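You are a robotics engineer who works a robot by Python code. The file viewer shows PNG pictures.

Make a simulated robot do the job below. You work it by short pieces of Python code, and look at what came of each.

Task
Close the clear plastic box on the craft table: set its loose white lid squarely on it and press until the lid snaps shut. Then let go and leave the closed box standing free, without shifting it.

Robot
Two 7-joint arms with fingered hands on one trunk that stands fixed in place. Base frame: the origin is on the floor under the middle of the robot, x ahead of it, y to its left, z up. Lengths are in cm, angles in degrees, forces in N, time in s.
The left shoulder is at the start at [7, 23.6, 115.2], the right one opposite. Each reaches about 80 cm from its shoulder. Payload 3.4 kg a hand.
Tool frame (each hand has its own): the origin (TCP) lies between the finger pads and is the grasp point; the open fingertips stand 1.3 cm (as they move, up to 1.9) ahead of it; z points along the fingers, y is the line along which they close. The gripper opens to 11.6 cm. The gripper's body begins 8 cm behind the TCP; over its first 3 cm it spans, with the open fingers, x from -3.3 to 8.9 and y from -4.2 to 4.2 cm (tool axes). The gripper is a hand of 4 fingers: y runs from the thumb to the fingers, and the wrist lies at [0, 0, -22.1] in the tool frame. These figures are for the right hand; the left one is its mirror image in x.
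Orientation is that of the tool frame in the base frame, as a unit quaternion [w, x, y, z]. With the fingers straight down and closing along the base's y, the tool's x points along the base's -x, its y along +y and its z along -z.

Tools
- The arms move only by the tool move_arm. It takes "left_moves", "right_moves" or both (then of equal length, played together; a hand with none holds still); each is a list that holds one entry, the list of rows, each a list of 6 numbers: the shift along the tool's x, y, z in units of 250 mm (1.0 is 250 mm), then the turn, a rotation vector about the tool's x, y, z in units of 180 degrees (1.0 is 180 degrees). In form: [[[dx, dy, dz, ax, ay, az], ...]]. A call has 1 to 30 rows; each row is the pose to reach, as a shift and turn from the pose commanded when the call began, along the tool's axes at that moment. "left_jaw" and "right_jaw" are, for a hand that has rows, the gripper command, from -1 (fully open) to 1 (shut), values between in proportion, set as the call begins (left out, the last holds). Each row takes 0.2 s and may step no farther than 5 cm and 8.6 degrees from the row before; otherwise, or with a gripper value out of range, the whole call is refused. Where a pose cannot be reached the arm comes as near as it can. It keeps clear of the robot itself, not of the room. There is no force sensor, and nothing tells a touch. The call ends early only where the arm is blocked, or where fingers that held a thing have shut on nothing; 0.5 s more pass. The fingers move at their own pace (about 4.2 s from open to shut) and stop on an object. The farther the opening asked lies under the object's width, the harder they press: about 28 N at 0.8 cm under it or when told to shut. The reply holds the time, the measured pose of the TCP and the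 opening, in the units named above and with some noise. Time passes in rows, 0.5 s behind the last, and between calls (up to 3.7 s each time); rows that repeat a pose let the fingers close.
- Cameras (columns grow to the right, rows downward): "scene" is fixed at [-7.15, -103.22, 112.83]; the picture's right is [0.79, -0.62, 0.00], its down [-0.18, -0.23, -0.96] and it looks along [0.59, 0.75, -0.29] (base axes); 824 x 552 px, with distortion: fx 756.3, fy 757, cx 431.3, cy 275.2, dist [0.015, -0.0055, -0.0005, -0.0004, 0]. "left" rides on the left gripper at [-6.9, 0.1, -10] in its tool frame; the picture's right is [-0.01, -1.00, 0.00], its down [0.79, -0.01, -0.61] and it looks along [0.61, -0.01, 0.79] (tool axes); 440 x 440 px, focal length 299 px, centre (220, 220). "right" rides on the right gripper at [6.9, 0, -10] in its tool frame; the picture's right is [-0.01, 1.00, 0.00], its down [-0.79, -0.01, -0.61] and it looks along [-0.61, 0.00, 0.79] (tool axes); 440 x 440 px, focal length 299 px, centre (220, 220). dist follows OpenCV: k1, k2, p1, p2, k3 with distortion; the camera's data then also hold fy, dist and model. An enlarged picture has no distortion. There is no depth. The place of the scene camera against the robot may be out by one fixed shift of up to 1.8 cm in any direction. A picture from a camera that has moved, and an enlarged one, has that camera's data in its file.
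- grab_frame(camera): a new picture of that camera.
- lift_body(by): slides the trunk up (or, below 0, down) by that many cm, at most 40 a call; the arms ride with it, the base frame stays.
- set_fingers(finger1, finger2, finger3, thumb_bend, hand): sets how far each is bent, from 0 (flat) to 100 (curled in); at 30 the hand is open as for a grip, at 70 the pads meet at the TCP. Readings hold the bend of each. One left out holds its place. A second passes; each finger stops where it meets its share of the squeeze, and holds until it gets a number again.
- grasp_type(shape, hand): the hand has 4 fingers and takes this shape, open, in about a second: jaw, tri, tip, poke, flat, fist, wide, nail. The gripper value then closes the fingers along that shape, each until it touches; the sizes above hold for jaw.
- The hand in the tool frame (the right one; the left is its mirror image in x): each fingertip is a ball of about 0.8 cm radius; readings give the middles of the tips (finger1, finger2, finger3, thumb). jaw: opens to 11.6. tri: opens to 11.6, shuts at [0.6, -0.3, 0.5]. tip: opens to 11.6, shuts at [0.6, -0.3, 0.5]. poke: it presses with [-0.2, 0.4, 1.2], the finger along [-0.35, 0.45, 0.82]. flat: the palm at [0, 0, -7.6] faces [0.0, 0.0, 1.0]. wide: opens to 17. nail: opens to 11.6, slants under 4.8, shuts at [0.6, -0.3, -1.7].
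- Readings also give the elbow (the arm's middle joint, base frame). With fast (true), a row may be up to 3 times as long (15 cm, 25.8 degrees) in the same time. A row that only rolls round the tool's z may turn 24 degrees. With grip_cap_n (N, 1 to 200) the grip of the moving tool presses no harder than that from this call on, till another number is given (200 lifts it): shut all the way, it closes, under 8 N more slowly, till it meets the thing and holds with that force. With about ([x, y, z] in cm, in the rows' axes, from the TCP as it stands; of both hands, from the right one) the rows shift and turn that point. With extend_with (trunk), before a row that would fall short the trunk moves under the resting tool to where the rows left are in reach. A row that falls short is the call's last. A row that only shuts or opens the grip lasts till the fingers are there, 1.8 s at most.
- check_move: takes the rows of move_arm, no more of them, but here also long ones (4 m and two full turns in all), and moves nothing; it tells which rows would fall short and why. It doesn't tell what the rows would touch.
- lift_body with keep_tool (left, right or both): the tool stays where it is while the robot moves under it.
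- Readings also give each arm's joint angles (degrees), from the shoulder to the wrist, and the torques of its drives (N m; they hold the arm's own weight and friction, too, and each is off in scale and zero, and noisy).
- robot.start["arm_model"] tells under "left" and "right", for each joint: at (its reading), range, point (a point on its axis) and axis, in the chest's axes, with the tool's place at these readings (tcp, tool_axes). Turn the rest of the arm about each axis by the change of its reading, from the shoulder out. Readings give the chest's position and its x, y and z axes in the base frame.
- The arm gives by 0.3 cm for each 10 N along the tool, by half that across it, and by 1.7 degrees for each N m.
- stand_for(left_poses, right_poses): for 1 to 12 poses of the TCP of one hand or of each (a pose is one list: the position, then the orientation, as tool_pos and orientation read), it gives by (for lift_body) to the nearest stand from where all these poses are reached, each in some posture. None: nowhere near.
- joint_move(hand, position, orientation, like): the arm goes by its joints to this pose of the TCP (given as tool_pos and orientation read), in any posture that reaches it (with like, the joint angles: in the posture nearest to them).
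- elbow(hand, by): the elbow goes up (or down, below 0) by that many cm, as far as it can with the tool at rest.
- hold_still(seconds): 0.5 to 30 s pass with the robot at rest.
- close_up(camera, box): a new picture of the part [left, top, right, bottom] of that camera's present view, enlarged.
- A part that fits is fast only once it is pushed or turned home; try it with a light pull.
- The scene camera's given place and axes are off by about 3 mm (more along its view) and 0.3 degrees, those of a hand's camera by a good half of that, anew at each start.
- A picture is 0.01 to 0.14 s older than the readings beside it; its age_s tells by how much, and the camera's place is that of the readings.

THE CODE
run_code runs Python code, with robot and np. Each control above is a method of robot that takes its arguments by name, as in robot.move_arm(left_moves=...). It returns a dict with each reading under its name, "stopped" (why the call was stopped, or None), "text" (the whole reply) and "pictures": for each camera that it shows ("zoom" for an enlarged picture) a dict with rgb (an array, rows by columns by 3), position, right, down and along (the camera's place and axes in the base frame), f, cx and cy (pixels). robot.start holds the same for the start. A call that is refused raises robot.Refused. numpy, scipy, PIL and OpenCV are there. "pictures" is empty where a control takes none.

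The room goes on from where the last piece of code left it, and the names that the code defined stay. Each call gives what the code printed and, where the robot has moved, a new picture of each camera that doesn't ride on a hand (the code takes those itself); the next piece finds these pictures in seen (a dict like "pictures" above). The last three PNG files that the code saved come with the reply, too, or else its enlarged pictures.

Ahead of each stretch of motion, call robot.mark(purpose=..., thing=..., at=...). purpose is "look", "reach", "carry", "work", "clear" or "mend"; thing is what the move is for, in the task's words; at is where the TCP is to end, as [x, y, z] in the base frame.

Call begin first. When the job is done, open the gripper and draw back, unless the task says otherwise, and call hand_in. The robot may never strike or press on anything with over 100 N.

Request:
begin()

```text
The code runs in /workdir/runs/start0.
time_s: 0.0
left_tool_pos: [43.97, -4.65, 102.43]
left_orientation: [0.0, 0.0, 1.0, 0.001]
left_gripper_width: 11.59
left_shape: jaw
left_bend: [30.0, 30.0, 30.0, 30.0]
left_fingertips: [[-1.9, 6.68, 0.53], [1.93, 6.6, 0.54], [1.95, -6.68, 0.43], [-1.84, -6.62, 0.54]]
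left_joint angles: [104.0, 7.2, -89.5, 82.9, -76.5, 93.9, -13.7]
left_joint torques: [11.39, 0.65, 5.87, -1.35, -0.01, -0.03, -0.02]
left_elbow: [33.79, 24.12, 121.75]
right_tool_pos: [38.89, -41.55, 104.03]
right_orientation: [0.0, 0.0, 1.0, 0.0]
right_gripper_width: 11.6
right_shape: jaw
right_bend: [30.0, 30.0, 30.0, 30.0]
right_fingertips: [[1.89, 6.61, 0.57], [-1.88, 6.58, 0.51], [-1.91, -6.66, 0.46], [1.79, -6.58, 0.46]]
right_joint angles: [2.4, 105.8, 8.1, 109.8, -71.6, 94.2, 111.2]
right_joint torques: [5.82, 8.57, 4.98, -1.57, -0.13, 0.03, 0.05]
right_elbow: [9.42, -49.77, 123.13]
trunk travel left (down, up): [-65.8, 28.2]
chest position: [0.19, -0.15, 115.28]
chest axes: [[1.0, 0.0, -0.0024], [0.0, 1.0, 0.0017], [0.0024, -0.0017, 1.0]]
at 0 s; pictures: scene
```

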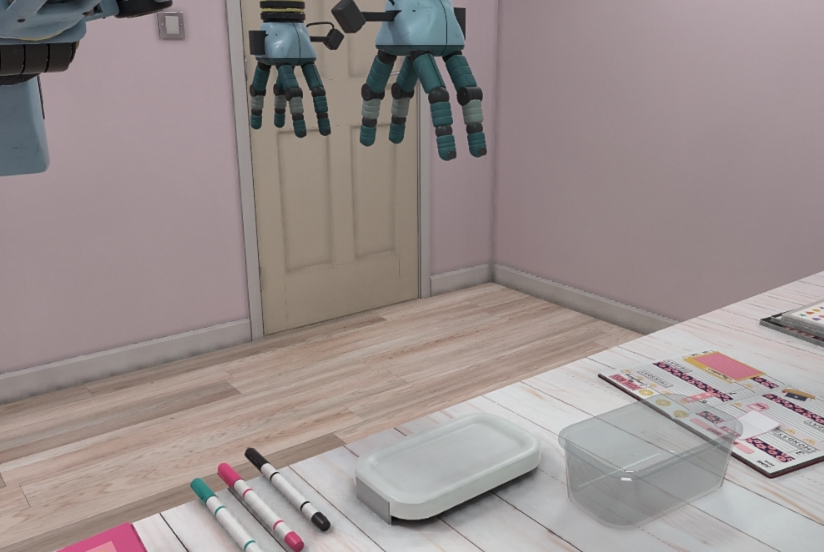

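```python
from PIL import Image
print(robot.start.keys())
print(robot.start['arm_model'])
def sv(p,n): Image.fromarray(p['rgb']).save(n)
for c in ['left','right']:
    r=robot.grab_frame(camera=c); p=r['pictures'][c]; sv(p,c+'0.png'); globals()[c+'0']=p
    print({k:v for k,v in p.items() if k!='rgb'})
r=robot.close_up(camera='scene',box=[330,350,780,552]); z0=r['pictures']['zoom']; sv(z0,'z0.png'); print({k:v for k,v in z0.items() if k!='rgb'})
s0=robot.start['pictures']['scene'];print({k:v for k,v in s0.items() if k!='rgb'})
```

```text
dict_keys(['stopped', 'text', 'time_s', 'left_tool_pos', 'left_orientation', 'left_gripper_width', 'left_shape', 'left_bend', 'left_fingertips', 'left_joint angles', 'left_joint torques', 'left_elbow', 'right_tool_pos', 'right_orientation', 'right_gripper_width', 'right_shape', 'right_bend', 'right_fingertips', 'right_joint angles', 'right_joint torques', 'right_elbow', 'trunk travel left (down, up)', 'chest position', 'chest axes', 'pictures', 'arm_model'])
{'left': {'at': [104.05, 7.19, -89.51, 82.86, -76.52, 93.87, -13.73], 'range': [[-66.0, 170.0], [-23.0, 147.0], [-147.0, 147.0], [2.0, 144.0], [-164.0, 164.0], [-115.0, 115.0], [-172.0, 172.0]], 'point': [[6.72, 17.11, 0.0], [6.72, 23.8, -0.01], [14.61, 24.83, 1.98], [33.37, 24.39, 6.75], [38.37, 15.69, 8.11], [43.28, -4.3, 9.56], [43.31, -4.31, 4.07]], 'axis': [[0.0, -1.0, 0.0017], [-0.2451, 0.0016, 0.9695], [-0.9619, -0.1255, -0.243], [0.2461, -0.0102, -0.9692], [-0.2379, 0.9687, -0.0706], [0.9711, 0.2387, 0.0037], [-0.0043, 0.0022, 1.0]], 'slides': [False, False, False, False, False, False, False], 'tcp': [43.38, -4.35, -12.58], 'tool_axes': [[-1.0, -0.0014, -0.0043], [-0.0014, 1.0, -0.0022], [0.0043, -0.0022, -1.0]]}, 'right': {'at': [2.39, 105.83, 8.12, 109.77, -71.58, 94.22,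 111.21], 'range': [[-66.0, 170.0], [-23.0, 147.0], [-147.0, 147.0], [2.0, 144.0], [-164.0, 164.0], [-115.0, 115.0], [-172.0, 172.0]], 'point': [[6.72, -16.73, 0.05], [6.72, -23.42, 0.06], [6.62, -31.31, 2.31], [9.21, -49.6, 8.08], [19.15, -48.65, 9.73], [38.33, -41.18, 11.3], [38.35, -41.2, 5.8]], 'axis': [[0.0, -1.0, 0.0017], [-0.999, -0.0001, -0.0442], [-0.0121, -0.9616, 0.2742], [-0.1831, 0.2717, 0.9448], [0.9292, 0.3618, 0.0761], [-0.3626, 0.932, -0.0038], [0.0037, -0.0027, -1.0]], 'slides': [False, False, False, False, False, False, False], 'tcp': [38.41, -41.24, -10.84], 'tool_axes': [[-1.0, -0.0008, -0.0037], [-0.0008, 1.0, -0.0027], [0.0037, -0.0027, -1.0]]}}
{'position': array([ 50.58,  -4.69, 112.42]), 'right': array([ 0.0082, -0.9999, -0.0011]), 'down': array([-0.7944, -0.0072,  0.6073]), 'along': array([-0.6074, -0.0042, -0.7945]), 'f': 298.8, 'cx': 220.0, 'cy': 220.0, 'age_s': 0.014}
{'position': array([ 31.94, -41.67, 113.95]), 'right': array([0.0063, 1.    , 0.0025]), 'down': array([ 0.7965, -0.0065,  0.6046]), 'along': array([ 0.6047, -0.0018, -0.7965]), 'f': 298.8, 'cx': 220.0, 'cy': 220.0, 'age_s': 0.023}
{'position': array([  -7.15, -103.22,  112.83]), 'right': array([ 0.7879, -0.6158,  0.    ]), 'down': array([-0.181 , -0.2316, -0.9558]), 'along': array([ 0.5886,  0.7531, -0.2939]), 'f': 1387.5, 'cx': 185.7, 'cy': 24.0, 'age_s': 0.068}
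{'position': array([  -7.15, -103.22,  112.83]), 'right': array([ 0.7879, -0.6158,  0.    ]), 'down': array([-0.181 , -0.2316, -0.9558]), 'along': array([ 0.5886,  0.7531, -0.2939]), 'f': 756.3, 'cx': 431.3, 'cy': 275.2, 'fy': 757.0, 'dist': array([ 0.015 , -0.0055, -0.0005, -0.0004,  0.    ]), 'model': 'radial', 'age_s': 0.068}
at 0 s; pictures: left0.png, right0.png, z0.png
```

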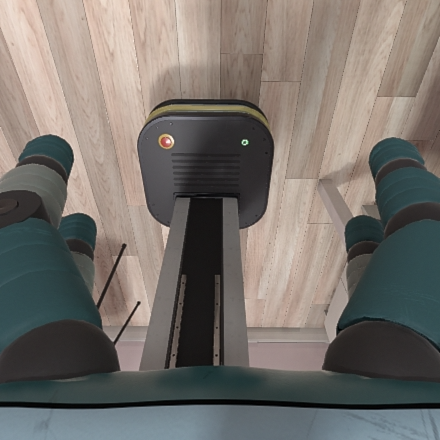

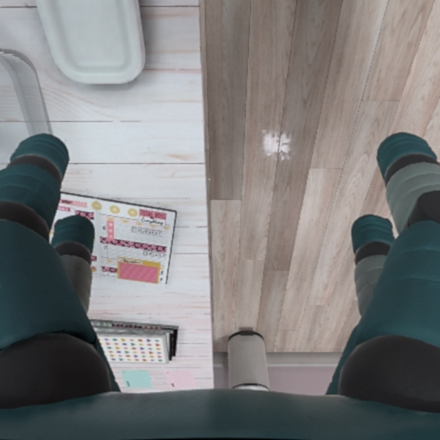

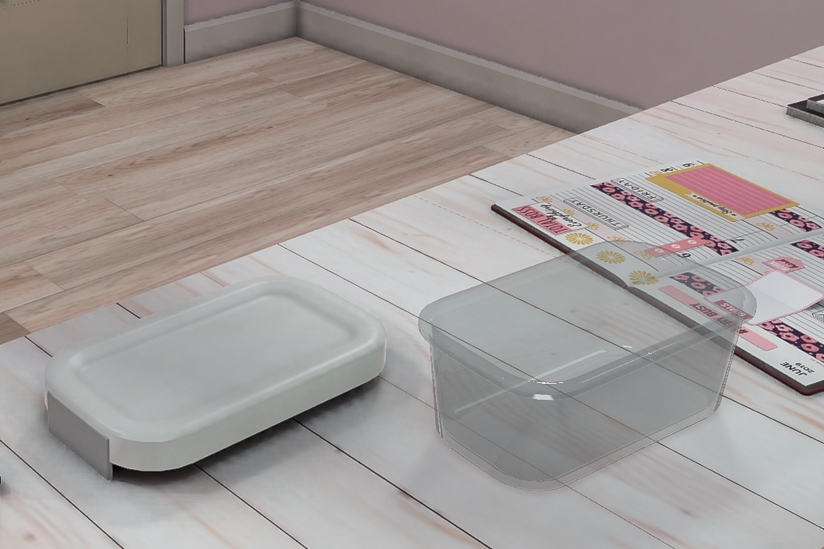

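```python
r=robot.close_up(camera='scene',box=[345,395,555,535]); zl=r['pictures']['zoom']; sv(zl,'zl.png'); print({k:v for k,v in zl.items() if k!='rgb'},zl['rgb'].shape)
r=robot.close_up(camera='scene',box=[540,385,765,535]); zb=r['pictures']['zoom']; sv(zb,'zb.png'); print({k:v for k,v in zb.items() if k!='rgb'})
r=robot.close_up(camera='right',box=[0,0,220,220]); zr=r['pictures']['zoom']; sv(zr,'zr.png'); print({k:v for k,v in zr.items() if k!='rgb'},zr['rgb'].shape)
```

```text
{'position': array([  -7.15, -103.22,  112.83]), 'right': array([ 0.7879, -0.6158,  0.    ]), 'down': array([-0.181 , -0.2316, -0.9558]), 'along': array([ 0.5886,  0.7531, -0.2939]), 'f': 2969.2, 'cx': 338.4, 'cy': -469.2, 'age_s': 0.068} (549, 824, 3)
{'position': array([  -7.15, -103.22,  112.83]), 'right': array([ 0.7879, -0.6158,  0.    ]), 'down': array([-0.181 , -0.2316, -0.9558]), 'along': array([ 0.5886,  0.7531, -0.2939]), 'f': 2775.0, 'cx': -398.2, 'cy': -402.0, 'age_s': 0.068}
{'position': array([ 31.94, -41.67, 113.95]), 'right': array([0.0063, 1.    , 0.0025]), 'down': array([ 0.7965, -0.0065,  0.6046]), 'along': array([ 0.6047, -0.0018, -0.7965]), 'f': 597.6, 'cx': 440.0, 'cy': 440.0, 'age_s': 0.023} (440, 440, 3)
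at 0 s; pictures: zl.png, zb.png, zr.png
```

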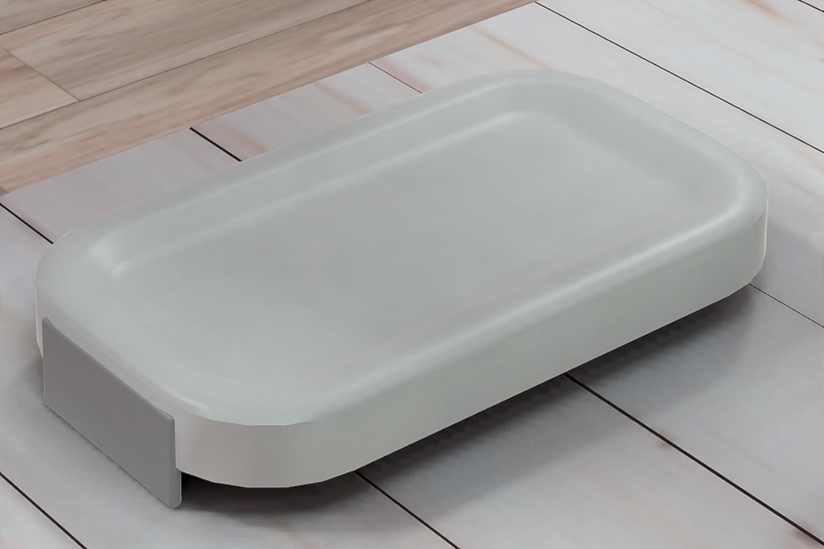

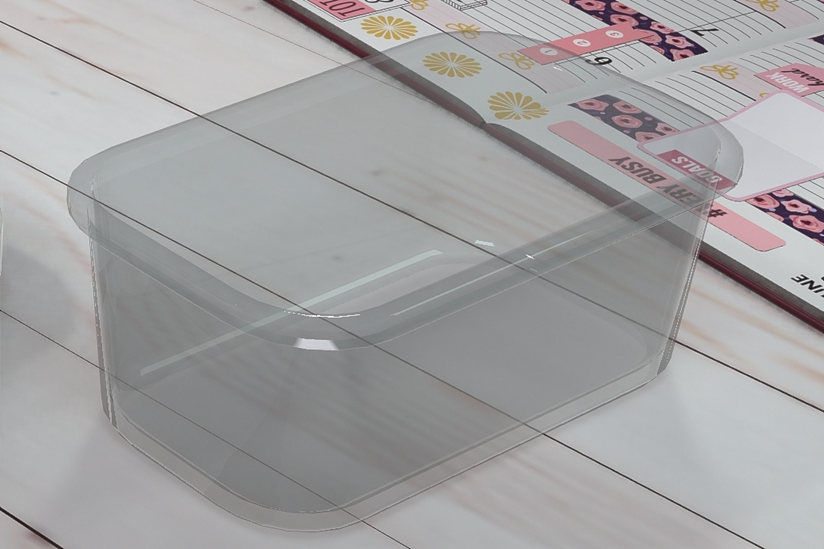

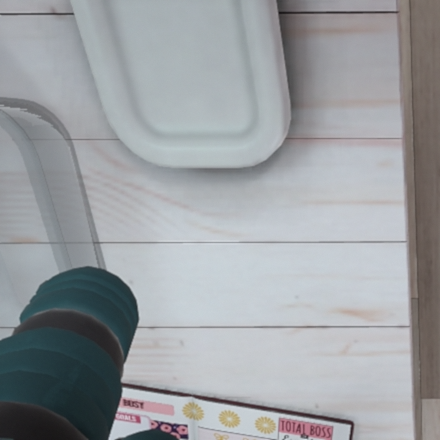

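```python
def ray(p,u,v):
    d=np.array(p['along'])+np.array(p['right'])*(u-p['cx'])/p['f']+np.array(p['down'])*(v-p['cy'])/p.get('fy',p['f'])
    return np.array(p['position'],float),d/np.linalg.norm(d)
def tri(*obs):
    A=np.zeros((3,3));b=np.zeros(3);R=[]
    for p,u,v in obs:
        o,d=ray(p,u,v);M=np.eye(3)-np.outer(d,d);A+=M;b+=M@o;R.append((M,o))
    x=np.linalg.solve(A,b)
    return x.round(2),[round(float(np.linalg.norm(M@(x-o))),2) for M,o in R]
def onz(p,u,v,z):
    o,d=ray(p,u,v);return (o+d*(z-o[2])/d[2])
def proj(p,X):
    X=np.atleast_2d(X)-np.array(p['position'])
    z=X@np.array(p['along'])
    return np.stack([p['cx']+p['f']*(X@np.array(p['right']))/z,p['cy']+p.get('fy',p['f'])*(X@np.array(p['down']))/z],1)
print('notebook',tri((z0,492,207),(zr,354,420)))
for z in [72,74,76]:
    print(z)
    print([onz(zl,u,v,z).round(1) for u,v in [(191,128),(369,63),(536,2),(0,203)]])
    print([onz(zr,u,v,z).round(1) for u,v in [(398,12),(401,138),(405,241),(409,326)]])
r=robot.close_up(camera='right',box=[20,0,160,100]); zr2=r['pictures']['zoom']; sv(zr2,'zr2.png')
r=robot.close_up(camera='scene',box=[345,455,445,535]); zl2=r['pictures']['zoom']; sv(zl2,'zl2.png')
r=robot.close_up(camera='scene',box=[460,400,570,500]); zl3=r['pictures']['zoom']; sv(zl3,'zl3.png')
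```

```text
notebook (array([ 60.62, -49.01,  73.93]), [0.38, 0.38])
72
[array([ 35.9, -41.3,  72. ]), array([ 42.4, -41.3,  72. ]), array([ 49. , -41.3,  72. ]), array([ 29.5, -41.5,  72. ])]
[array([ 33.1, -44. ,  72. ]), array([ 39.6, -44.1,  72. ]), array([ 46.2, -44.1,  72. ]), array([ 52.8, -44.1,  72. ])]
74
[array([ 33.8, -44.3,  74. ]), array([ 39.9, -44.4,  74. ]), array([ 46.2, -44.4,  74. ]), array([ 27.7, -44.6,  74. ])]
[array([ 33. , -43.9,  74. ]), array([ 39.3, -44. ,  74. ]), array([ 45.5, -44. ,  74. ]), array([ 51.8, -44. ,  74. ])]
76
[array([ 31.7, -47.4,  76. ]), array([ 37.5, -47.4,  76. ]), array([ 43.5, -47.4,  76. ]), array([ 25.9, -47.6,  76. ])]
[array([ 33. , -43.8,  76. ]), array([ 38.9, -43.9,  76. ]), array([ 44.8, -43.9,  76. ]), array([ 50.8, -43.9,  76. ])]
at 0 s; pictures: zr2.png, zl2.png, zl3.png
```

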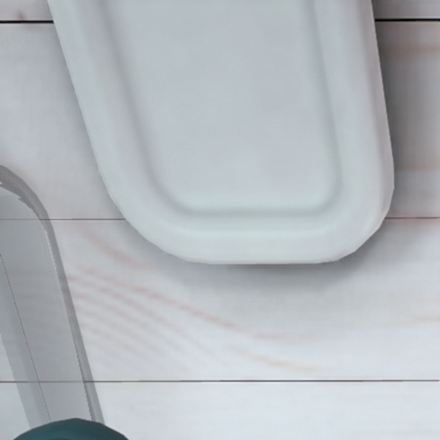

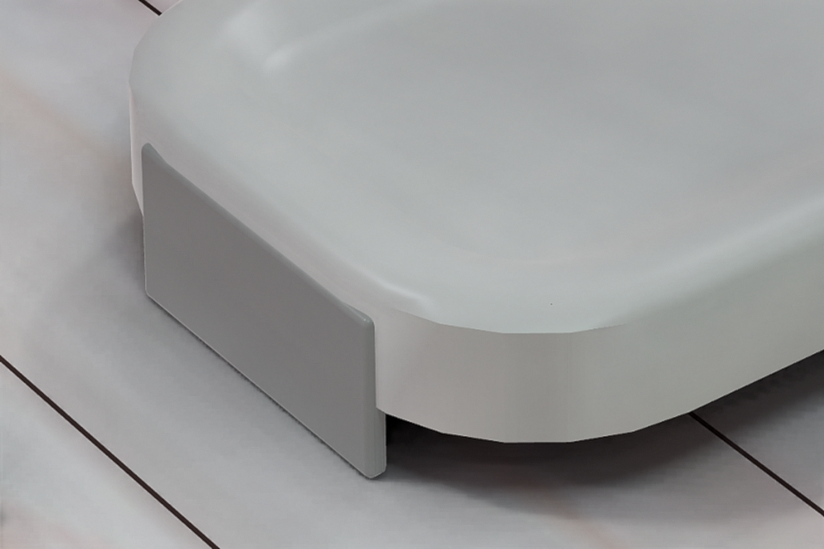

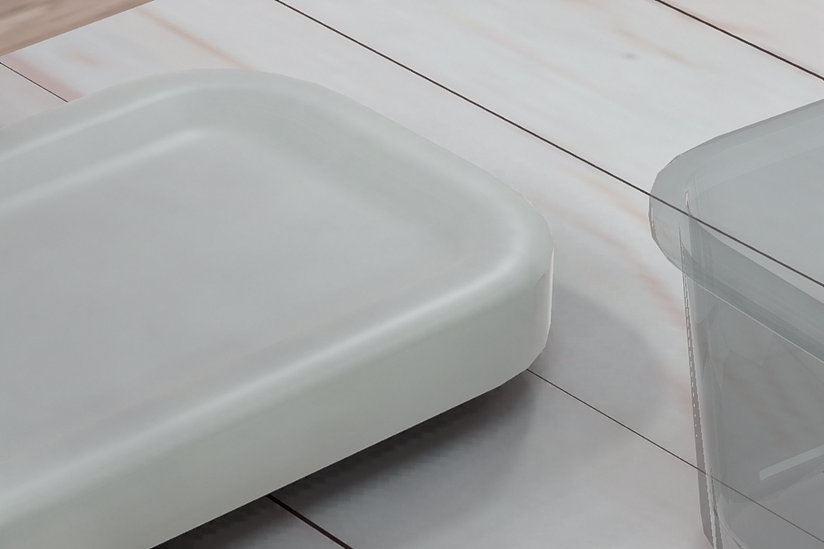

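```python
from scipy.spatial.transform import Rotation as Rot
import cv2
def Rq(q): return Rot.from_quat([q[1],q[2],q[3],q[0]]).as_matrix()
def tips(r,h='right'):
    return np.array(r[h+'_tool_pos'])+np.array(r[h+'_fingertips'])@Rq(r[h+'_orientation']).T
def draw_tips(p,T,name,off=np.zeros(3)):
    im=p['rgb'].copy()
    for t in T:
        u,v=proj(p,t-off)[0]; rad=0.8*p['f']/((t-off-p['position'])@p['along'])
        cv2.circle(im,(int(round(u*16)),int(round(v*16))),int(rad*16),(255,0,0),1,cv2.LINE_AA,4); print(round(u,1),round(v,1),round(rad,1))
    Image.fromarray(im).save(name)
r=robot.close_up(camera='scene',box=[350,90,500,190]); zf=r['pictures']['zoom']
print(r.keys())
draw_tips(zf,tips(robot.start),'zf.png')
r=robot.close_up(camera='scene',box=[225,70,360,160]); zg=r['pictures']['zoom']
draw_tips(zg,tips(robot.start,'left'),'zg.png')
```

```text
dict_keys(['stopped', 'text', '5.50 times; it has an f, cx and cy of its own', 'pictures'])
69.9 246.2 41.5
230.8 229.6 40.4
670.8 294.3 46.0
502.1 311.1 47.3
321.7 293.8 32.5
179.0 303.9 33.2
444.5 346.9 36.5
594.3 340.5 35.7
at 0 s; pictures: zf.png, zg.png
```

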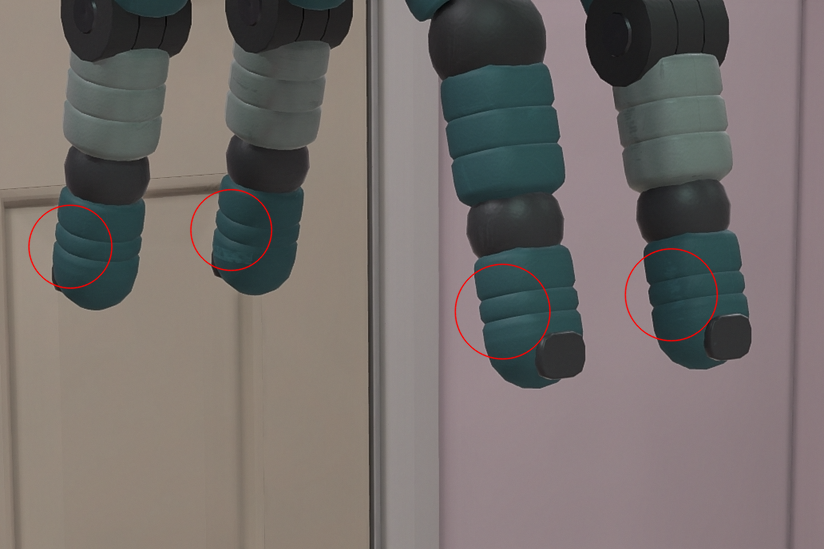

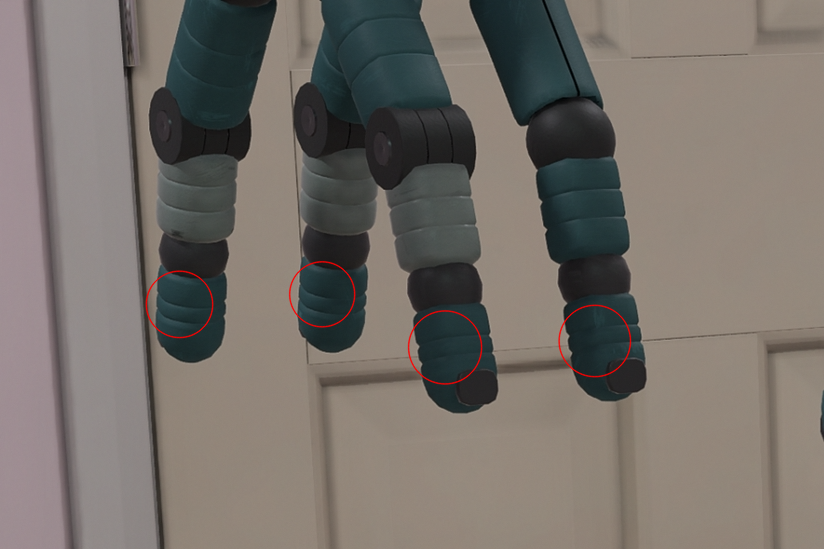

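```python
from scipy.optimize import least_squares
def adj(p,x):
    q=dict(p);R=Rot.from_rotvec(np.radians(x[3:6])).as_matrix()
    q['position']=np.array(p['position'])+x[:3]
    for k in ['right','down','along']: q[k]=R@np.array(p[k])
    return q
TR=tips(robot.start);TL=tips(robot.start,'left')
oR=np.array([(95,268),(254,254),(700,322),(532,340)]);oL=np.array([(332,319),(190,329),(460,376),(609,365)])
pairs=[((zl,191,128),(zr,398,12)),((zl,369,63),(zr,401,138)),((zl,536,2),(zr,405,241))]
def res(x):
    o=[]
    o+=list(((proj(adj(zf,x),TR)-oR)/4).ravel());o+=list(((proj(adj(zg,x),TL)-oL)/4).ravel())
    for a,b in pairs:
        o+=list((onz(adj(a[0],x),a[1],a[2],x[6])-onz(adj(b[0],x[7:]),b[1],b[2],x[6]))[:2]/0.08)
    o+=list((onz(adj(z0,x),492,207,x[6]+.4)-onz(adj(zr,x[7:]),354,420,x[6]+.4))[:2]/0.2)
    o+=list(x[:3]/1.0)+list(x[3:6]/0.2)+list(x[7:10]/0.15)+list(x[10:13]/0.12)
    return o
x0=np.zeros(13);x0[6]=74
S=least_squares(res,x0);print(S.x.round(2),S.cost,np.sqrt(np.diag(np.linalg.inv(S.jac.T@S.jac))).round(2))
xs=S.x;ZT=xs[6]
A=adj(zl,xs)
print('flap bottom',onz(A,44,403,ZT),onz(A,173,509,ZT))
P=onz(A,173,509,ZT)
for h in [0.5,0.8,1,1.5,2,2.2,2.5]: print(h,proj(A,P+[0,0,h]))
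B=adj(zb,xs)
print([onz(B,u,v,ZT).round(1) for u,v in [(115,432),(240,520),(300,532),(360,522),(640,390),(668,365)]])
P=onz(B,310,532,ZT)
for h in [4,5,6,7]: print(h,proj(B,P+[-.8,-.8,h]))
```

```text
[-1.60e-01  8.80e-01  2.20e-01  1.70e-01 -0.00e+00 -1.40e-01  7.48e+01
  2.40e-01 -1.60e-01  7.00e-02 -7.00e-02 -1.20e-01 -5.00e-02] 9.013743954308284 [0.4  0.29 0.16 0.08 0.13 0.13 0.21 0.11 0.14 0.14 0.12 0.11 0.12]
flap bottom [ 23.36966805 -52.45998968  74.80299851] [ 23.38436624 -57.47957938  74.80299851]
0.5 [[172.57751354 488.53578057]]
0.8 [[172.3218061  476.30402128]]
1 [[172.15093827 468.1305625 ]]
1.5 [[171.7223755  447.63027244]]
2 [[171.2918113 427.0342444]]
2.2 [[171.11902208 418.76887618]]
2.5 [[170.85923163 406.34180614]]
[array([ 37.7, -64.7,  74.8]), array([ 37.3, -68.8,  74.8]), array([ 38. , -69.9,  74.8]), array([ 39.3, -70.5,  74.8]), array([ 49. , -71.5,  74.8]), array([ 50.6, -71.3,  74.8])]
4 [[329.9019304  405.04599778]]
5 [[333.37533609 364.56210534]]
6 [[336.88281894 323.68103026]]
7 [[340.42488293 282.39689865]]
at 0 s; pictures: none, as the robot has not moved
```

```python
def sdf(P,cx,cy,yaw,L,W,r):
    c,s=np.cos(np.radians(yaw)),np.sin(np.radians(yaw))
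    d=np.atleast_2d(P)[:,:2]-[cx,cy]
    q=np.abs(np.stack([d@[c,s],d@[-s,c]],1))-[L/2-r,W/2-r]
    return np.linalg.norm(np.maximum(q,0),axis=1)+np.minimum(q.max(1),0)-r
def rr(cx,cy,yaw,L,W,r,z):
    pts=[]
    for i,(sx,sy) in enumerate([(1,1),(-1,1),(-1,-1),(1,-1)]):
        for a in np.radians(np.linspace(90*i,90*i+90,8)):
            pts.append([sx*(L/2-r)+r*np.cos(a),sy*(W/2-r)+r*np.sin(a),0])
    return np.array(pts)@Rot.from_euler('z',yaw,degrees=True).as_matrix().T+[cx,cy,z]
def over(p,curves,name,sc=1):
    im=p['rgb'].copy()
    if sc!=1: im=cv2.resize(im,None,fx=sc,fy=sc,interpolation=cv2.INTER_CUBIC)
    for i,c in enumerate(curves):
        uv=(proj(p,c))*sc
        cv2.polylines(im,[np.round(uv*16).astype(np.int32)],True,[(255,0,0),(0,160,0),(0,0,255),(255,160,0)][i%4],1,cv2.LINE_AA,4)
    Image.fromarray(im).save(name)
def pl(p,pts,z): return np.array([onz(p,u,v,z) for u,v in pts])
R2=adj(zr2,xs[7:]);R1=adj(zr,xs[7:])
lb=[(177,468),(215,481),(248,487),(290,487),(325,480),(360,467),(565,373),(745,285),(760,268),(766,250),(42,355),(37,338)]
lt=[(215,422),(248,425),(290,424),(320,418),(36,280),(768,195)]
rt=[(48,0),(75,90),(105,183),(140,235),(185,261),(215,264),(310,263),(355,250),(390,205),(393,160),(383,80),(373,0)]
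def res(x):
    return np.r_[sdf(pl(A,lb,x[6]),*x[:6]),sdf(pl(A,lt,x[7]),*x[:6]),sdf(pl(R2,rt,x[7]),*x[:6]), (x[6]-ZT-0.85)*.3]
S=least_squares(res,[31,-55,0,15,9,2,ZT+.85,ZT+2.2]);print(S.x.round(2),S.fun.round(2));lid=S.x
over(A,[rr(*lid[:6],lid[6]),rr(*lid[:6],lid[7])],'a.png')
bt=[(68,185),(82,163),(110,149),(200,114),(380,54),(430,35),(480,31),(520,36),(620,74),(710,117),(735,138),(743,160)]
bl=[(68,205),(80,230),(160,283),(240,328),(290,347),(340,350),(380,343),(540,274),(725,195),(742,180)]
br=[(0,97),(30,99),(58,118),(72,142),(88,205),(104,268)]
bb=[(115,432),(180,482),(240,520),(300,532),(360,522),(500,457),(640,390),(665,370)]
def res(x):
    return np.r_[sdf(pl(B,bt,x[6]),*x[:6]),sdf(pl(B,bl,x[7]),*x[:6]),sdf(pl(R1,br,x[7]),*x[:6]),sdf(pl(B,bb,ZT+.1),*x[:3],x[3]-x[8],x[4]-x[8],x[9])]
S=least_squares(res,[44,-68,0,15,9,2,ZT+6,ZT+5.5,2,1.5]);print(S.x.round(2),S.fun.round(2));box=S.x
over(B,[rr(*box[:6],box[6]),rr(*box[:6],box[7]),rr(*box[:3],box[3]-box[8],box[4]-box[8],box[9],ZT+.1)],'b.png')
over(R1,[rr(*box[:6],box[6]),rr(*box[:6],box[7]),rr(*box[:3],box[3]-box[8],box[4]-box[8],box[9],ZT+.1),rr(*lid[:6],lid[7])],'c.png',2)
```

```text
[ 31.91 -54.97  -0.33  17.06  10.15   3.15  75.85  77.33] [ 0.02  0.01  0.04  0.04 -0.02 -0.05 -0.01 -0.05 -0.03  0.03 -0.02 -0.05
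  0.09  0.02 -0.01 -0.07 -0.07  0.01 -0.01  0.   -0.02  0.09  0.08  0.01
 -0.02 -0.13 -0.04  0.03  0.05  0.08  0.06]
[ 45.48 -66.83  -5.05  18.8   11.24   1.73  79.27  80.71   2.54   2.14] [-0.66 -0.02  0.13  0.25  0.09  0.14  0.    0.16  0.47  0.37 -0.08 -0.92
 -0.42  0.12  0.22  0.08 -0.04 -0.08  0.06  0.08  0.12 -0.1  -0.03  0.03
 -0.01  0.06  0.01 -0.03 -0.05  0.08  0.06 -0.03 -0.01  0.05  0.06 -0.16]
at 0 s; pictures: a.png, b.png, c.png
```

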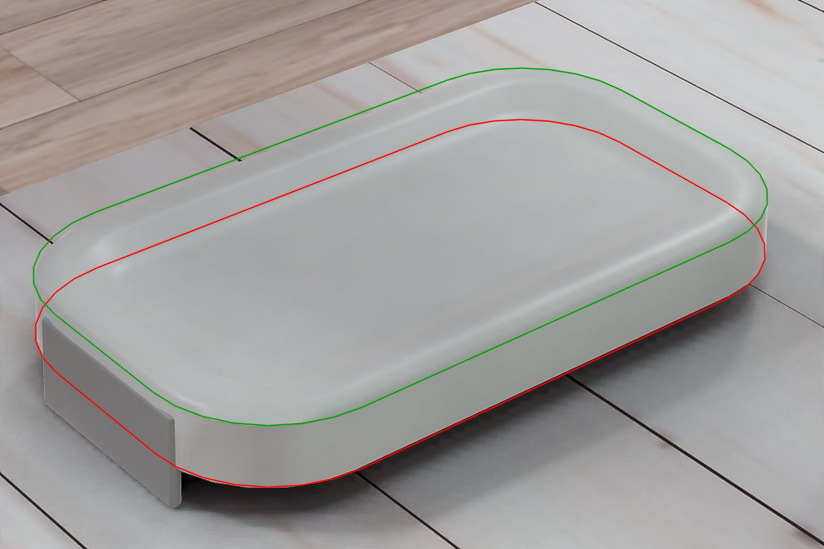

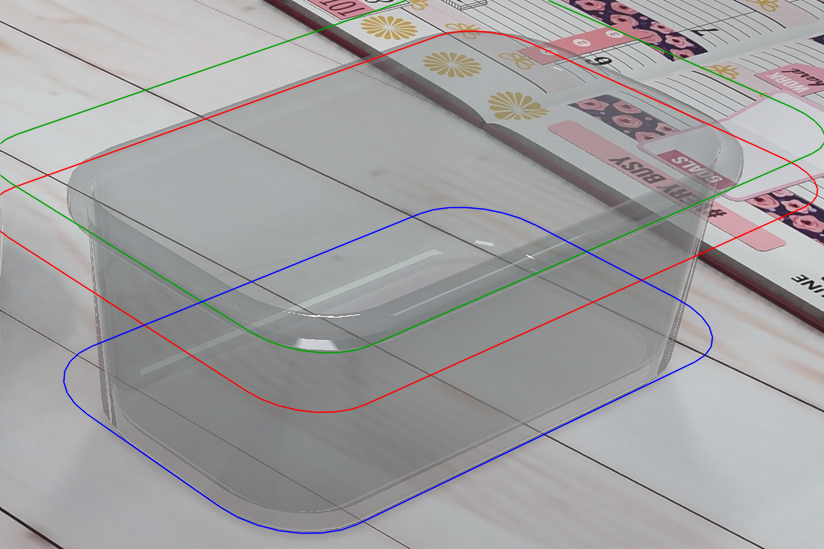

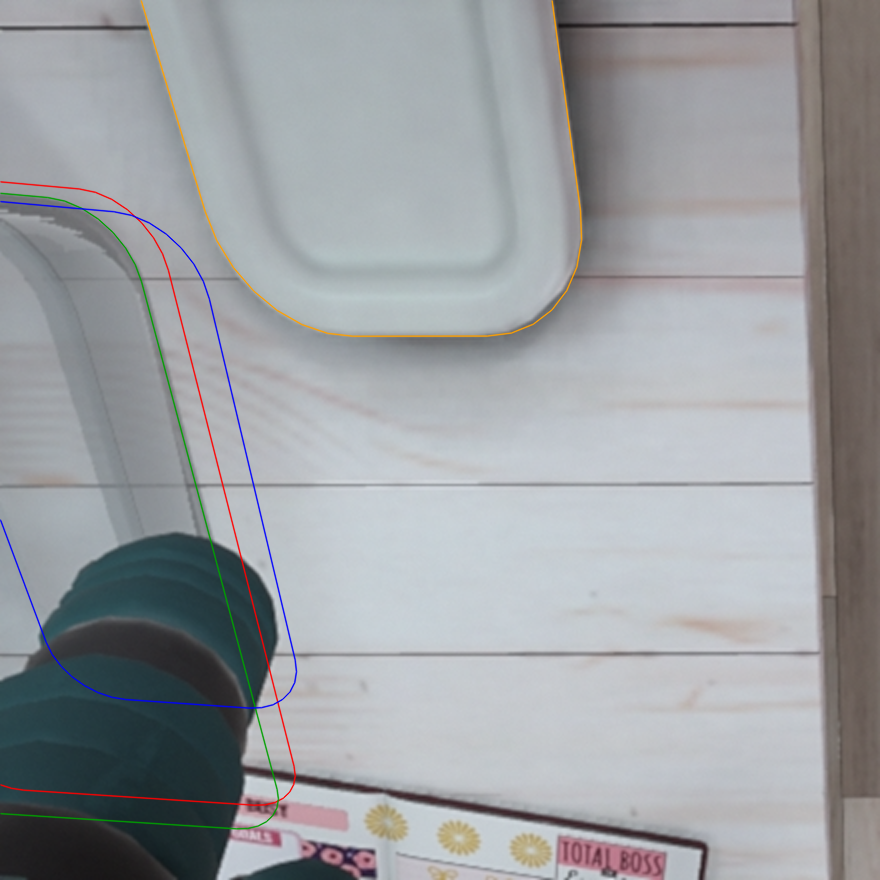

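```python
br2=[(0,109),(22,125),(40,160),(58,215),(73,268)]
def res(x):
    bot=(*x[:3],x[3]-x[8],x[4]-x[8],x[9])
    return np.r_[sdf(pl(B,bt,x[6]),*x[:6]),sdf(pl(B,bl,x[7]),*x[:6]),sdf(pl(R1,br2,x[7]),*x[:6]),sdf(pl(B,bb,ZT+.1),*bot),sdf(pl(R1,br,ZT+.1),*bot)]
S=least_squares(res,[44,-68,-3,16,9,2.8,ZT+6.5,ZT+5.8,2,2]);print(S.x.round(2),S.fun.round(2));box=S.x
def boxc(b): return [rr(*b[:6],b[6]),rr(*b[:6],b[7]),rr(*b[:3],b[3]-b[8],b[4]-b[8],b[9],ZT+.1)]
over(B,boxc(box),'b.png')
over(R1,boxc(box)+[rr(*lid[:6],lid[7])],'c.png',2)
print(robot.stand_for(right_poses=[[31.9,-55,76.8,0,0,1,0],[45,-67,82,0,0,1,0],[45,-67,90,0,0,1,0],[31.9,-55,92,0,0,1,0]]))
```

```text
[ 44.29 -67.65  -5.45  16.33   9.02   2.64  80.88  80.42   2.11   2.07] [ 0.01 -0.03 -0.05  0.08 -0.03  0.05  0.03 -0.   -0.   -0.04 -0.05 -0.01
 -0.01 -0.01 -0.02 -0.12  0.06  0.04  0.01 -0.03 -0.02  0.04 -0.07  0.06
 -0.02  0.08  0.05  0.02 -0.01 -0.06 -0.12 -0.    0.03  0.01  0.11  0.09
  0.15 -0.   -0.04 -0.07 -0.09]
{'stopped': None, 'text': 'by: None', 'by': None, 'pictures': {}}
at 0 s; pictures: scene, b.png, c.png
```

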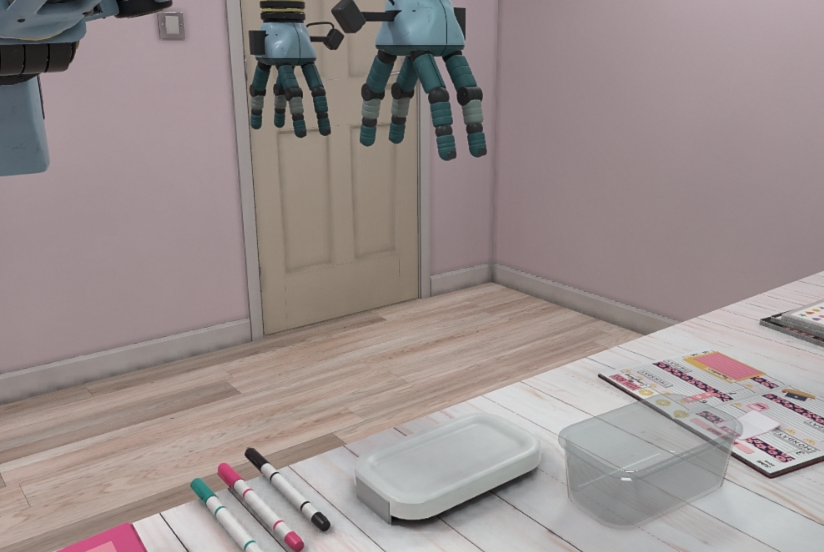

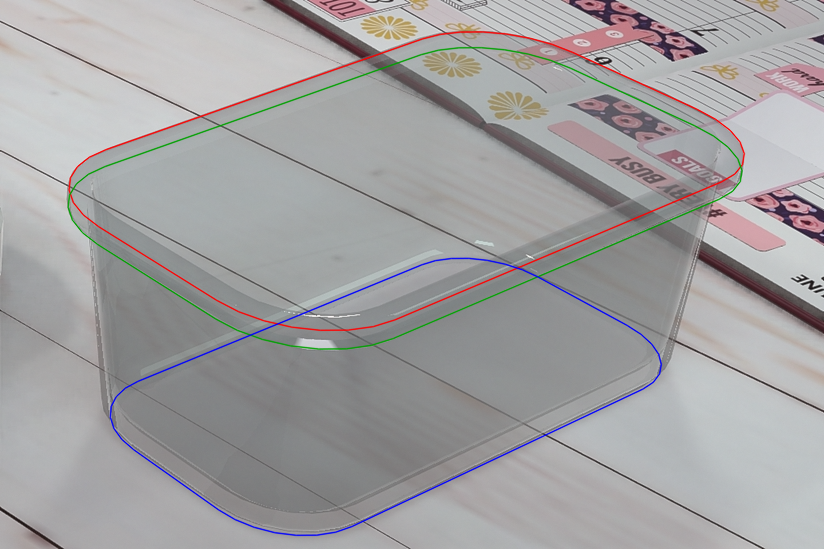

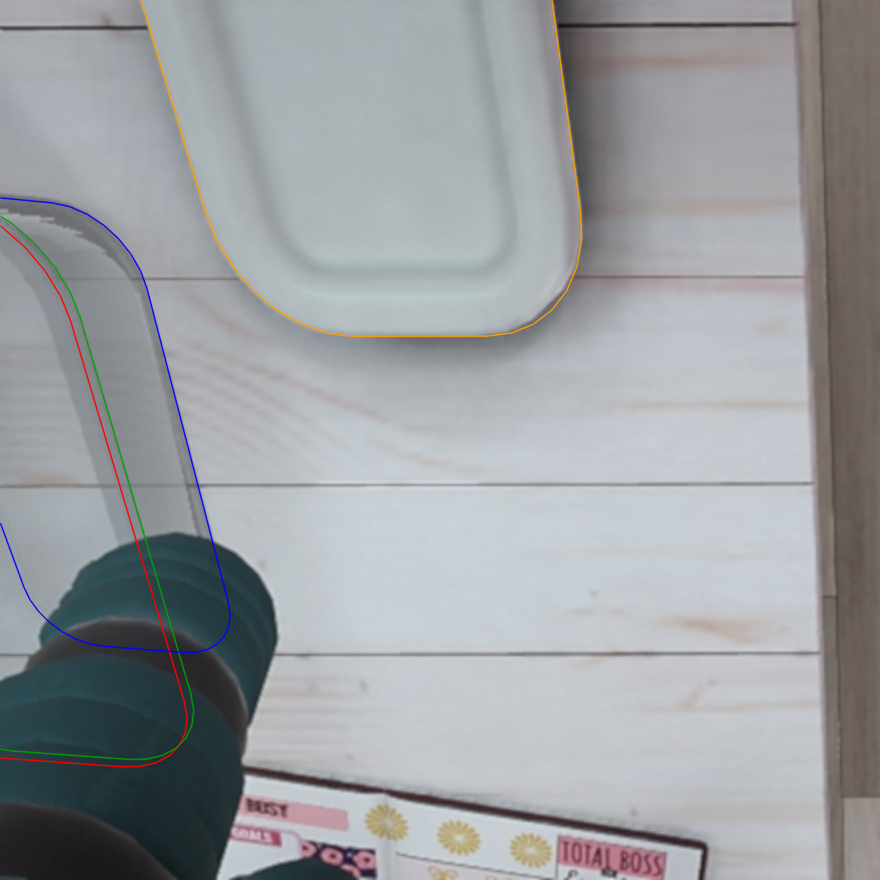

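```python
R0=np.diag([-1.,1,-1])
def ori(yaw,tilt,roll=0):
    # tilt>0: fingers point ahead (+x), the wrist nearer the robot; roll>0: fingers point to -y
    return Rot.from_euler('z',yaw,degrees=True).as_matrix()@Rot.from_euler('x',-roll,degrees=True).as_matrix()@Rot.from_euler('y',-tilt,degrees=True).as_matrix()@R0
def qof(R):
    q=Rot.from_matrix(R).as_quat();return [float(q[3]),float(q[0]),float(q[1]),float(q[2])]
print(ori(0,10)[:,2],ori(0,0,10)[:,2])
M=robot.start['arm_model']['right']
def fk(q):
    T=np.eye(4);pts=[]
    for i in range(7):
        a=np.array(M['axis'][i]);p=np.array(M['point'][i]);pts.append(T[:3,:3]@p+T[:3,3])
        R=Rot.from_rotvec(a/np.linalg.norm(a)*np.radians(q[i]-M['at'][i])).as_matrix()
        D=np.eye(4);D[:3,:3]=R;D[:3,3]=p-R@p;T=T@D
    return T[:3,:3]@M['tcp']+T[:3,3],T[:3,:3]@np.array(M['tool_axes']).T,np.array(pts)
for e in [2,10,20,30,40,50]:
    q=list(M['at']);q[3]=e;P=fk(q)[2];print(e,np.linalg.norm(P[5]-P[1]))
for t in [0,4,6,8,10,12,15]:
    R=ori(-5.5,t)
    print(t,robot.stand_for(right_poses=[[31.9,-55,77]+qof(ori(0,t)),[44.3,-67.65,79]+qof(R),[44.3,-67.65,87]+qof(R)])['by'], np.linalg.norm((np.array([44.3,-67.65,81])-22.1*R[:,2]-[6.9,-23.57,0])[:2]))
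```

```text
[ 0.17364818  0.         -0.98480775] [ 0.         -0.17364818 -0.98480775]
2 57.78315324052247
10 57.9730227973572
20 57.81426036653365
30 57.21668197518131
40 56.18487328547053
50 54.726755995069304
0 None 57.80835925711783
4 None 56.713089564057455
6 None 56.17494855344571
8 None 55.644157292217
10 None 55.12144738092031
12 -10.0 54.60752056871059
15 -10.0 53.85455422331474
at 0 s; pictures: scene
```

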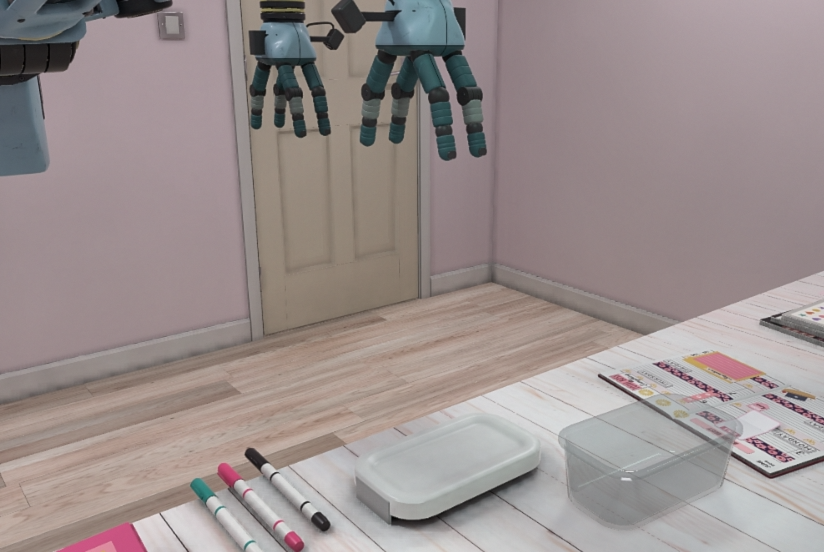

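```python
cur={'p':np.array(robot.start['right_tool_pos']),'R':Rq(robot.start['right_orientation'])}
def rows_of(poses,base=None):
    b=base or cur
    return [[float(v) for v in np.r_[b['R'].T@(np.array(p)-b['p'])/25,Rot.from_matrix(b['R'].T@R).as_rotvec()/np.pi]] for p,R in poses]
for t,dx in [(0,0),(0,-2),(0,-3),(0,-4),(5,0),(8,0),(8,-1),(10,0),(10,-1),(12,0),(15,0)]:
    up=np.array([dx,0,11])
    ps=[(np.array([31.9,-55,85])+up,ori(0,t)),(np.array([31.9,-55,77])+up,ori(0,t)),(np.array([31.9,-55,86])+up,ori(0,t)),(np.array([44.3,-67.65,86])+up,ori(-5.5,t)),(np.array([44.3,-67.65,80])+up,ori(-5.5,t))]
    print(t,dx,robot.check_move(right_moves=[rows_of(ps)])['text'])
```

```text
0 0 every row is in reach
right fingertips at the last pose, as now bent (base frame): [[42.9, -60.8, 90.5], [46.7, -61.2, 90.5], [45.5, -74.3, 90.6], [41.7, -74.0, 90.6]]
0 -2 every row is in reach
right fingertips at the last pose, as now bent (base frame): [[40.9, -60.8, 90.5], [44.7, -61.2, 90.5], [43.5, -74.3, 90.6], [39.7, -74.0, 90.6]]
0 -3 every row is in reach
right fingertips at the last pose, as now bent (base frame): [[39.9, -60.8, 90.5], [43.7, -61.2, 90.5], [42.5, -74.3, 90.6], [38.7, -74.0, 90.6]]
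0 -4 every row is in reach
right fingertips at the last pose, as now bent (base frame): [[38.9, -60.8, 90.5], [42.7, -61.2, 90.5], [41.5, -74.3, 90.6], [37.7, -74.0, 90.6]]
5 0 every row is in reach
right fingertips at the last pose, as now bent (base frame): [[43.0, -60.8, 90.4], [46.8, -61.2, 90.7], [45.5, -74.3, 90.7], [41.7, -74.0, 90.4]]
8 0 every row is in reach
right fingertips at the last pose, as now bent (base frame): [[43.0, -60.8, 90.3], [46.8, -61.2, 90.8], [45.5, -74.3, 90.8], [41.8, -74.0, 90.3]]
8 -1 every row is in reach
right fingertips at the last pose, as now bent (base frame): [[42.0, -60.8, 90.3], [45.8, -61.2, 90.8], [44.5, -74.3, 90.8], [40.8, -74.0, 90.3]]
10 0 every row is in reach
right fingertips at the last pose, as now bent (base frame): [[43.1, -60.9, 90.2], [46.8, -61.2, 90.9], [45.5, -74.3, 90.9], [41.8, -74.0, 90.2]]
10 -1 every row is in reach
right fingertips at the last pose, as now bent (base frame): [[42.1, -60.9, 90.2], [45.8, -61.2, 90.9], [44.5, -74.3, 90.9], [40.8, -74.0, 90.2]]
12 0 every row is in reach
right fingertips at the last pose, as now bent (base frame): [[43.1, -60.9, 90.2], [46.8, -61.2, 91.0], [45.5, -74.3, 91.0], [41.8, -74.0, 90.2]]
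15 0 every row is in reach
right fingertips at the last pose, as now bent (base frame): [[43.1, -60.9, 90.1], [46.8, -61.2, 91.1], [45.5, -74.3, 91.1], [41.9, -74.0, 90.1]]
at 0 s; pictures: scene
```

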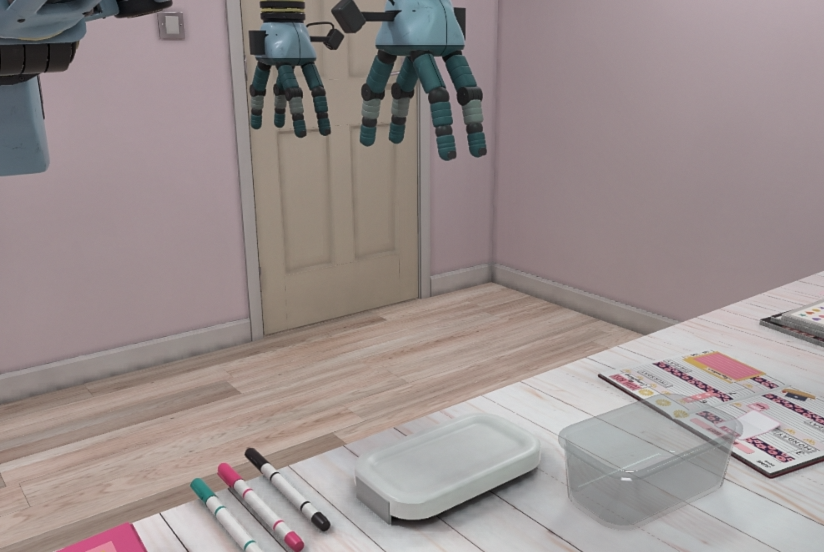

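```python
from scipy.spatial.transform import Slerp
def show(r):
    print('stopped',r['stopped'],'t',r['time_s'])
    R=Rq(r['right_orientation'])
    print('pos',r['right_tool_pos'],'cmd',cur['p'].round(2),'roterr',np.degrees(Rot.from_matrix(R@cur['R'].T).as_rotvec()).round(2),'w',r['right_gripper_width'],'bend',r['right_bend'])
    print('tips',r['right_fingertips']);print('q',r['right_joint angles'],'tau',r['right_joint torques'],'elbow',r['right_elbow'],'chest',r['chest position'])
def line(p0,R0_,p1,R1_,n,ease=True):
    s=np.arange(1,n+1)/n
    if ease: s=0.5*s+0.5*(0.5-0.5*np.cos(np.pi*s))
    s=np.clip(s,0,1)
    sl=Slerp([0,1],Rot.from_matrix([R0_,R1_]))
    return [(np.array(p0)*(1-t)+np.array(p1)*t,sl(t).as_matrix()) for t in s]
log=[]
def go(poses,**k):
    r=robot.move_arm(right_moves=[rows_of(poses)],**k)
    cur['p'],cur['R']=np.array(poses[-1][0],float),poses[-1][1]
    show(r);log.append(r)
    if r['stopped']: print(r['text'])
    return r
def cam(c='right',box=None):
    return robot.grab_frame(camera=c)['pictures'][c] if box is None else robot.close_up(camera=c,box=box)['pictures']['zoom']
robot.mark(purpose='reach',thing='white lid',at=[31.9,-55,77])
r=robot.lift_body(by=-10);cur['p']=cur['p']+[0,0,-10];show(r)
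h1=cam();h1z=cam(box=[0,0,220,220]);h1y=cam(box=[0,180,220,400])
r=go(line(cur['p'],cur['R'],[31.8,-55,87],ori(-0.3,8),8))
h2=cam();h2a=cam(box=[110,0,330,220]);h2b=cam(box=[0,110,220,330])
over(h1,boxc(box)+[rr(*lid[:6],lid[7])],'a.png',2)
over(h2,boxc(box)+[rr(*lid[:6],lid[7])],'b.png',2)
```

```text
stopped None t 1.9
pos [38.84, -41.56, 94.06] cmd [ 38.89 -41.55  94.03] roterr [0.   0.   0.11] w 11.6 bend [30.0, 30.0, 30.0, 30.0]
tips [[1.89, 6.61, 0.57], [-1.88, 6.58, 0.51], [-1.91, -6.66, 0.46], [1.79, -6.58, 0.46]]
q [2.4, 106.0, 8.1, 109.7, -71.4, 94.2, 111.1] tau [5.65, 8.96, 5.25, -1.86, -0.13, -0.03, 0.01] elbow [9.29, -49.72, 113.11] chest [0.21, -0.16, 105.17]
stopped None t 4.7
pos [31.66, -55.17, 87.02] cmd [ 31.8 -55.   87. ] roterr [0.   0.09 0.3 ] w 11.6 bend [30.0, 30.0, 30.0, 30.0]
tips [[1.89, 6.61, 0.57], [-1.88, 6.58, 0.51], [-1.91, -6.66, 0.46], [1.79, -6.58, 0.46]]
q [42.5, 122.8, -55.1, 109.3, -68.6, 67.8, 81.4] tau [2.52, 7.87, 4.9, -1.67, -0.12, -0.01, 0.07] elbow [-0.69, -47.87, 115.53] chest [0.17, -0.18, 105.17]
at 5 s; pictures: scene, a.png, b.png
```

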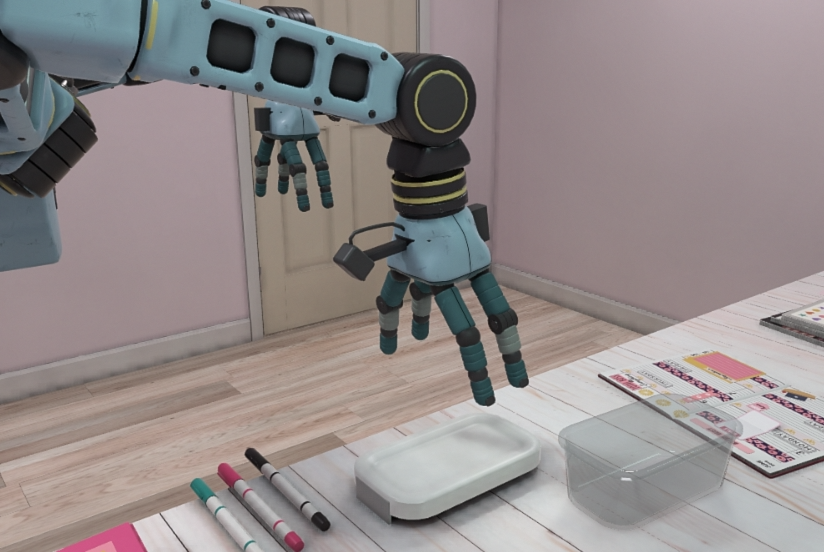

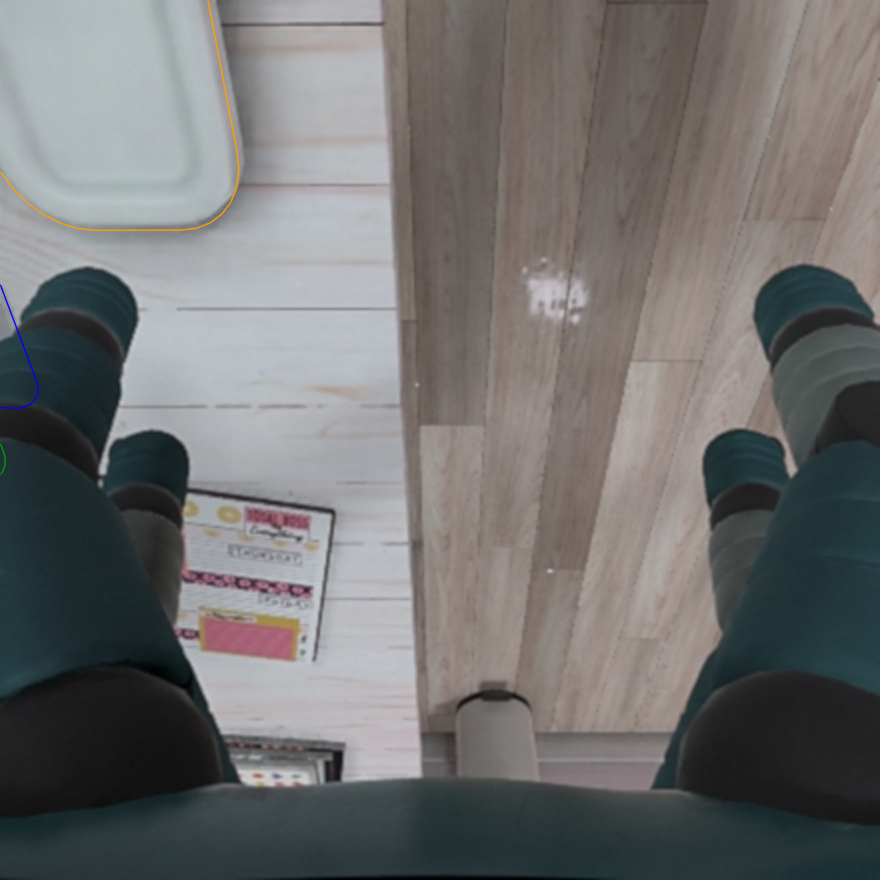

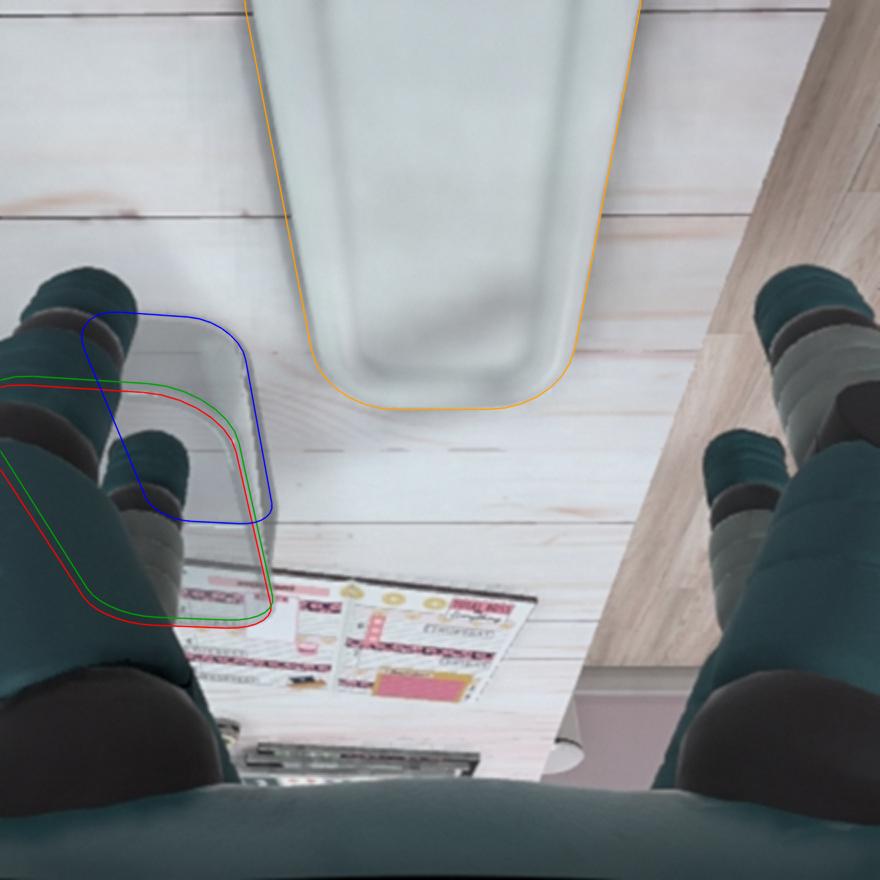

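```python
print(tri((zr,398,12.5),(h1,383/2,23/2),(h2,827/2,10/2)),tri((zr,401,138),(h1,388/2,184/2),(h2,750/2,213.5/2)),tri((zr,354,420),(h1,335/2,510/2),(h2,537/2,598/2)))
zf2=cam('scene',[365,300,545,420]);T2=tips(r)
draw_tips(adj(zf2,xs),T2,'a.png')
draw_tips(h2,T2,'b.png')
over(h2b,[],'c.png',2)
```

```text
(array([ 31.24, -43.49,  73.03]), [1.9, 2.0, 3.9]) (array([ 37.92, -43.43,  72.56]), [1.68, 1.96, 3.64]) (array([ 59.44, -48.69,  75.3 ]), [0.2, 0.13, 0.11])
109.1 214.7 39.4
255.8 147.0 38.3
703.6 353.6 44.5
548.5 433.8 45.9
389.1 154.2 20.9
361.6 231.2 17.5
73.4 234.6 17.4
46.0 161.0 20.8
at 5 s; pictures: a.png, b.png, c.png
```

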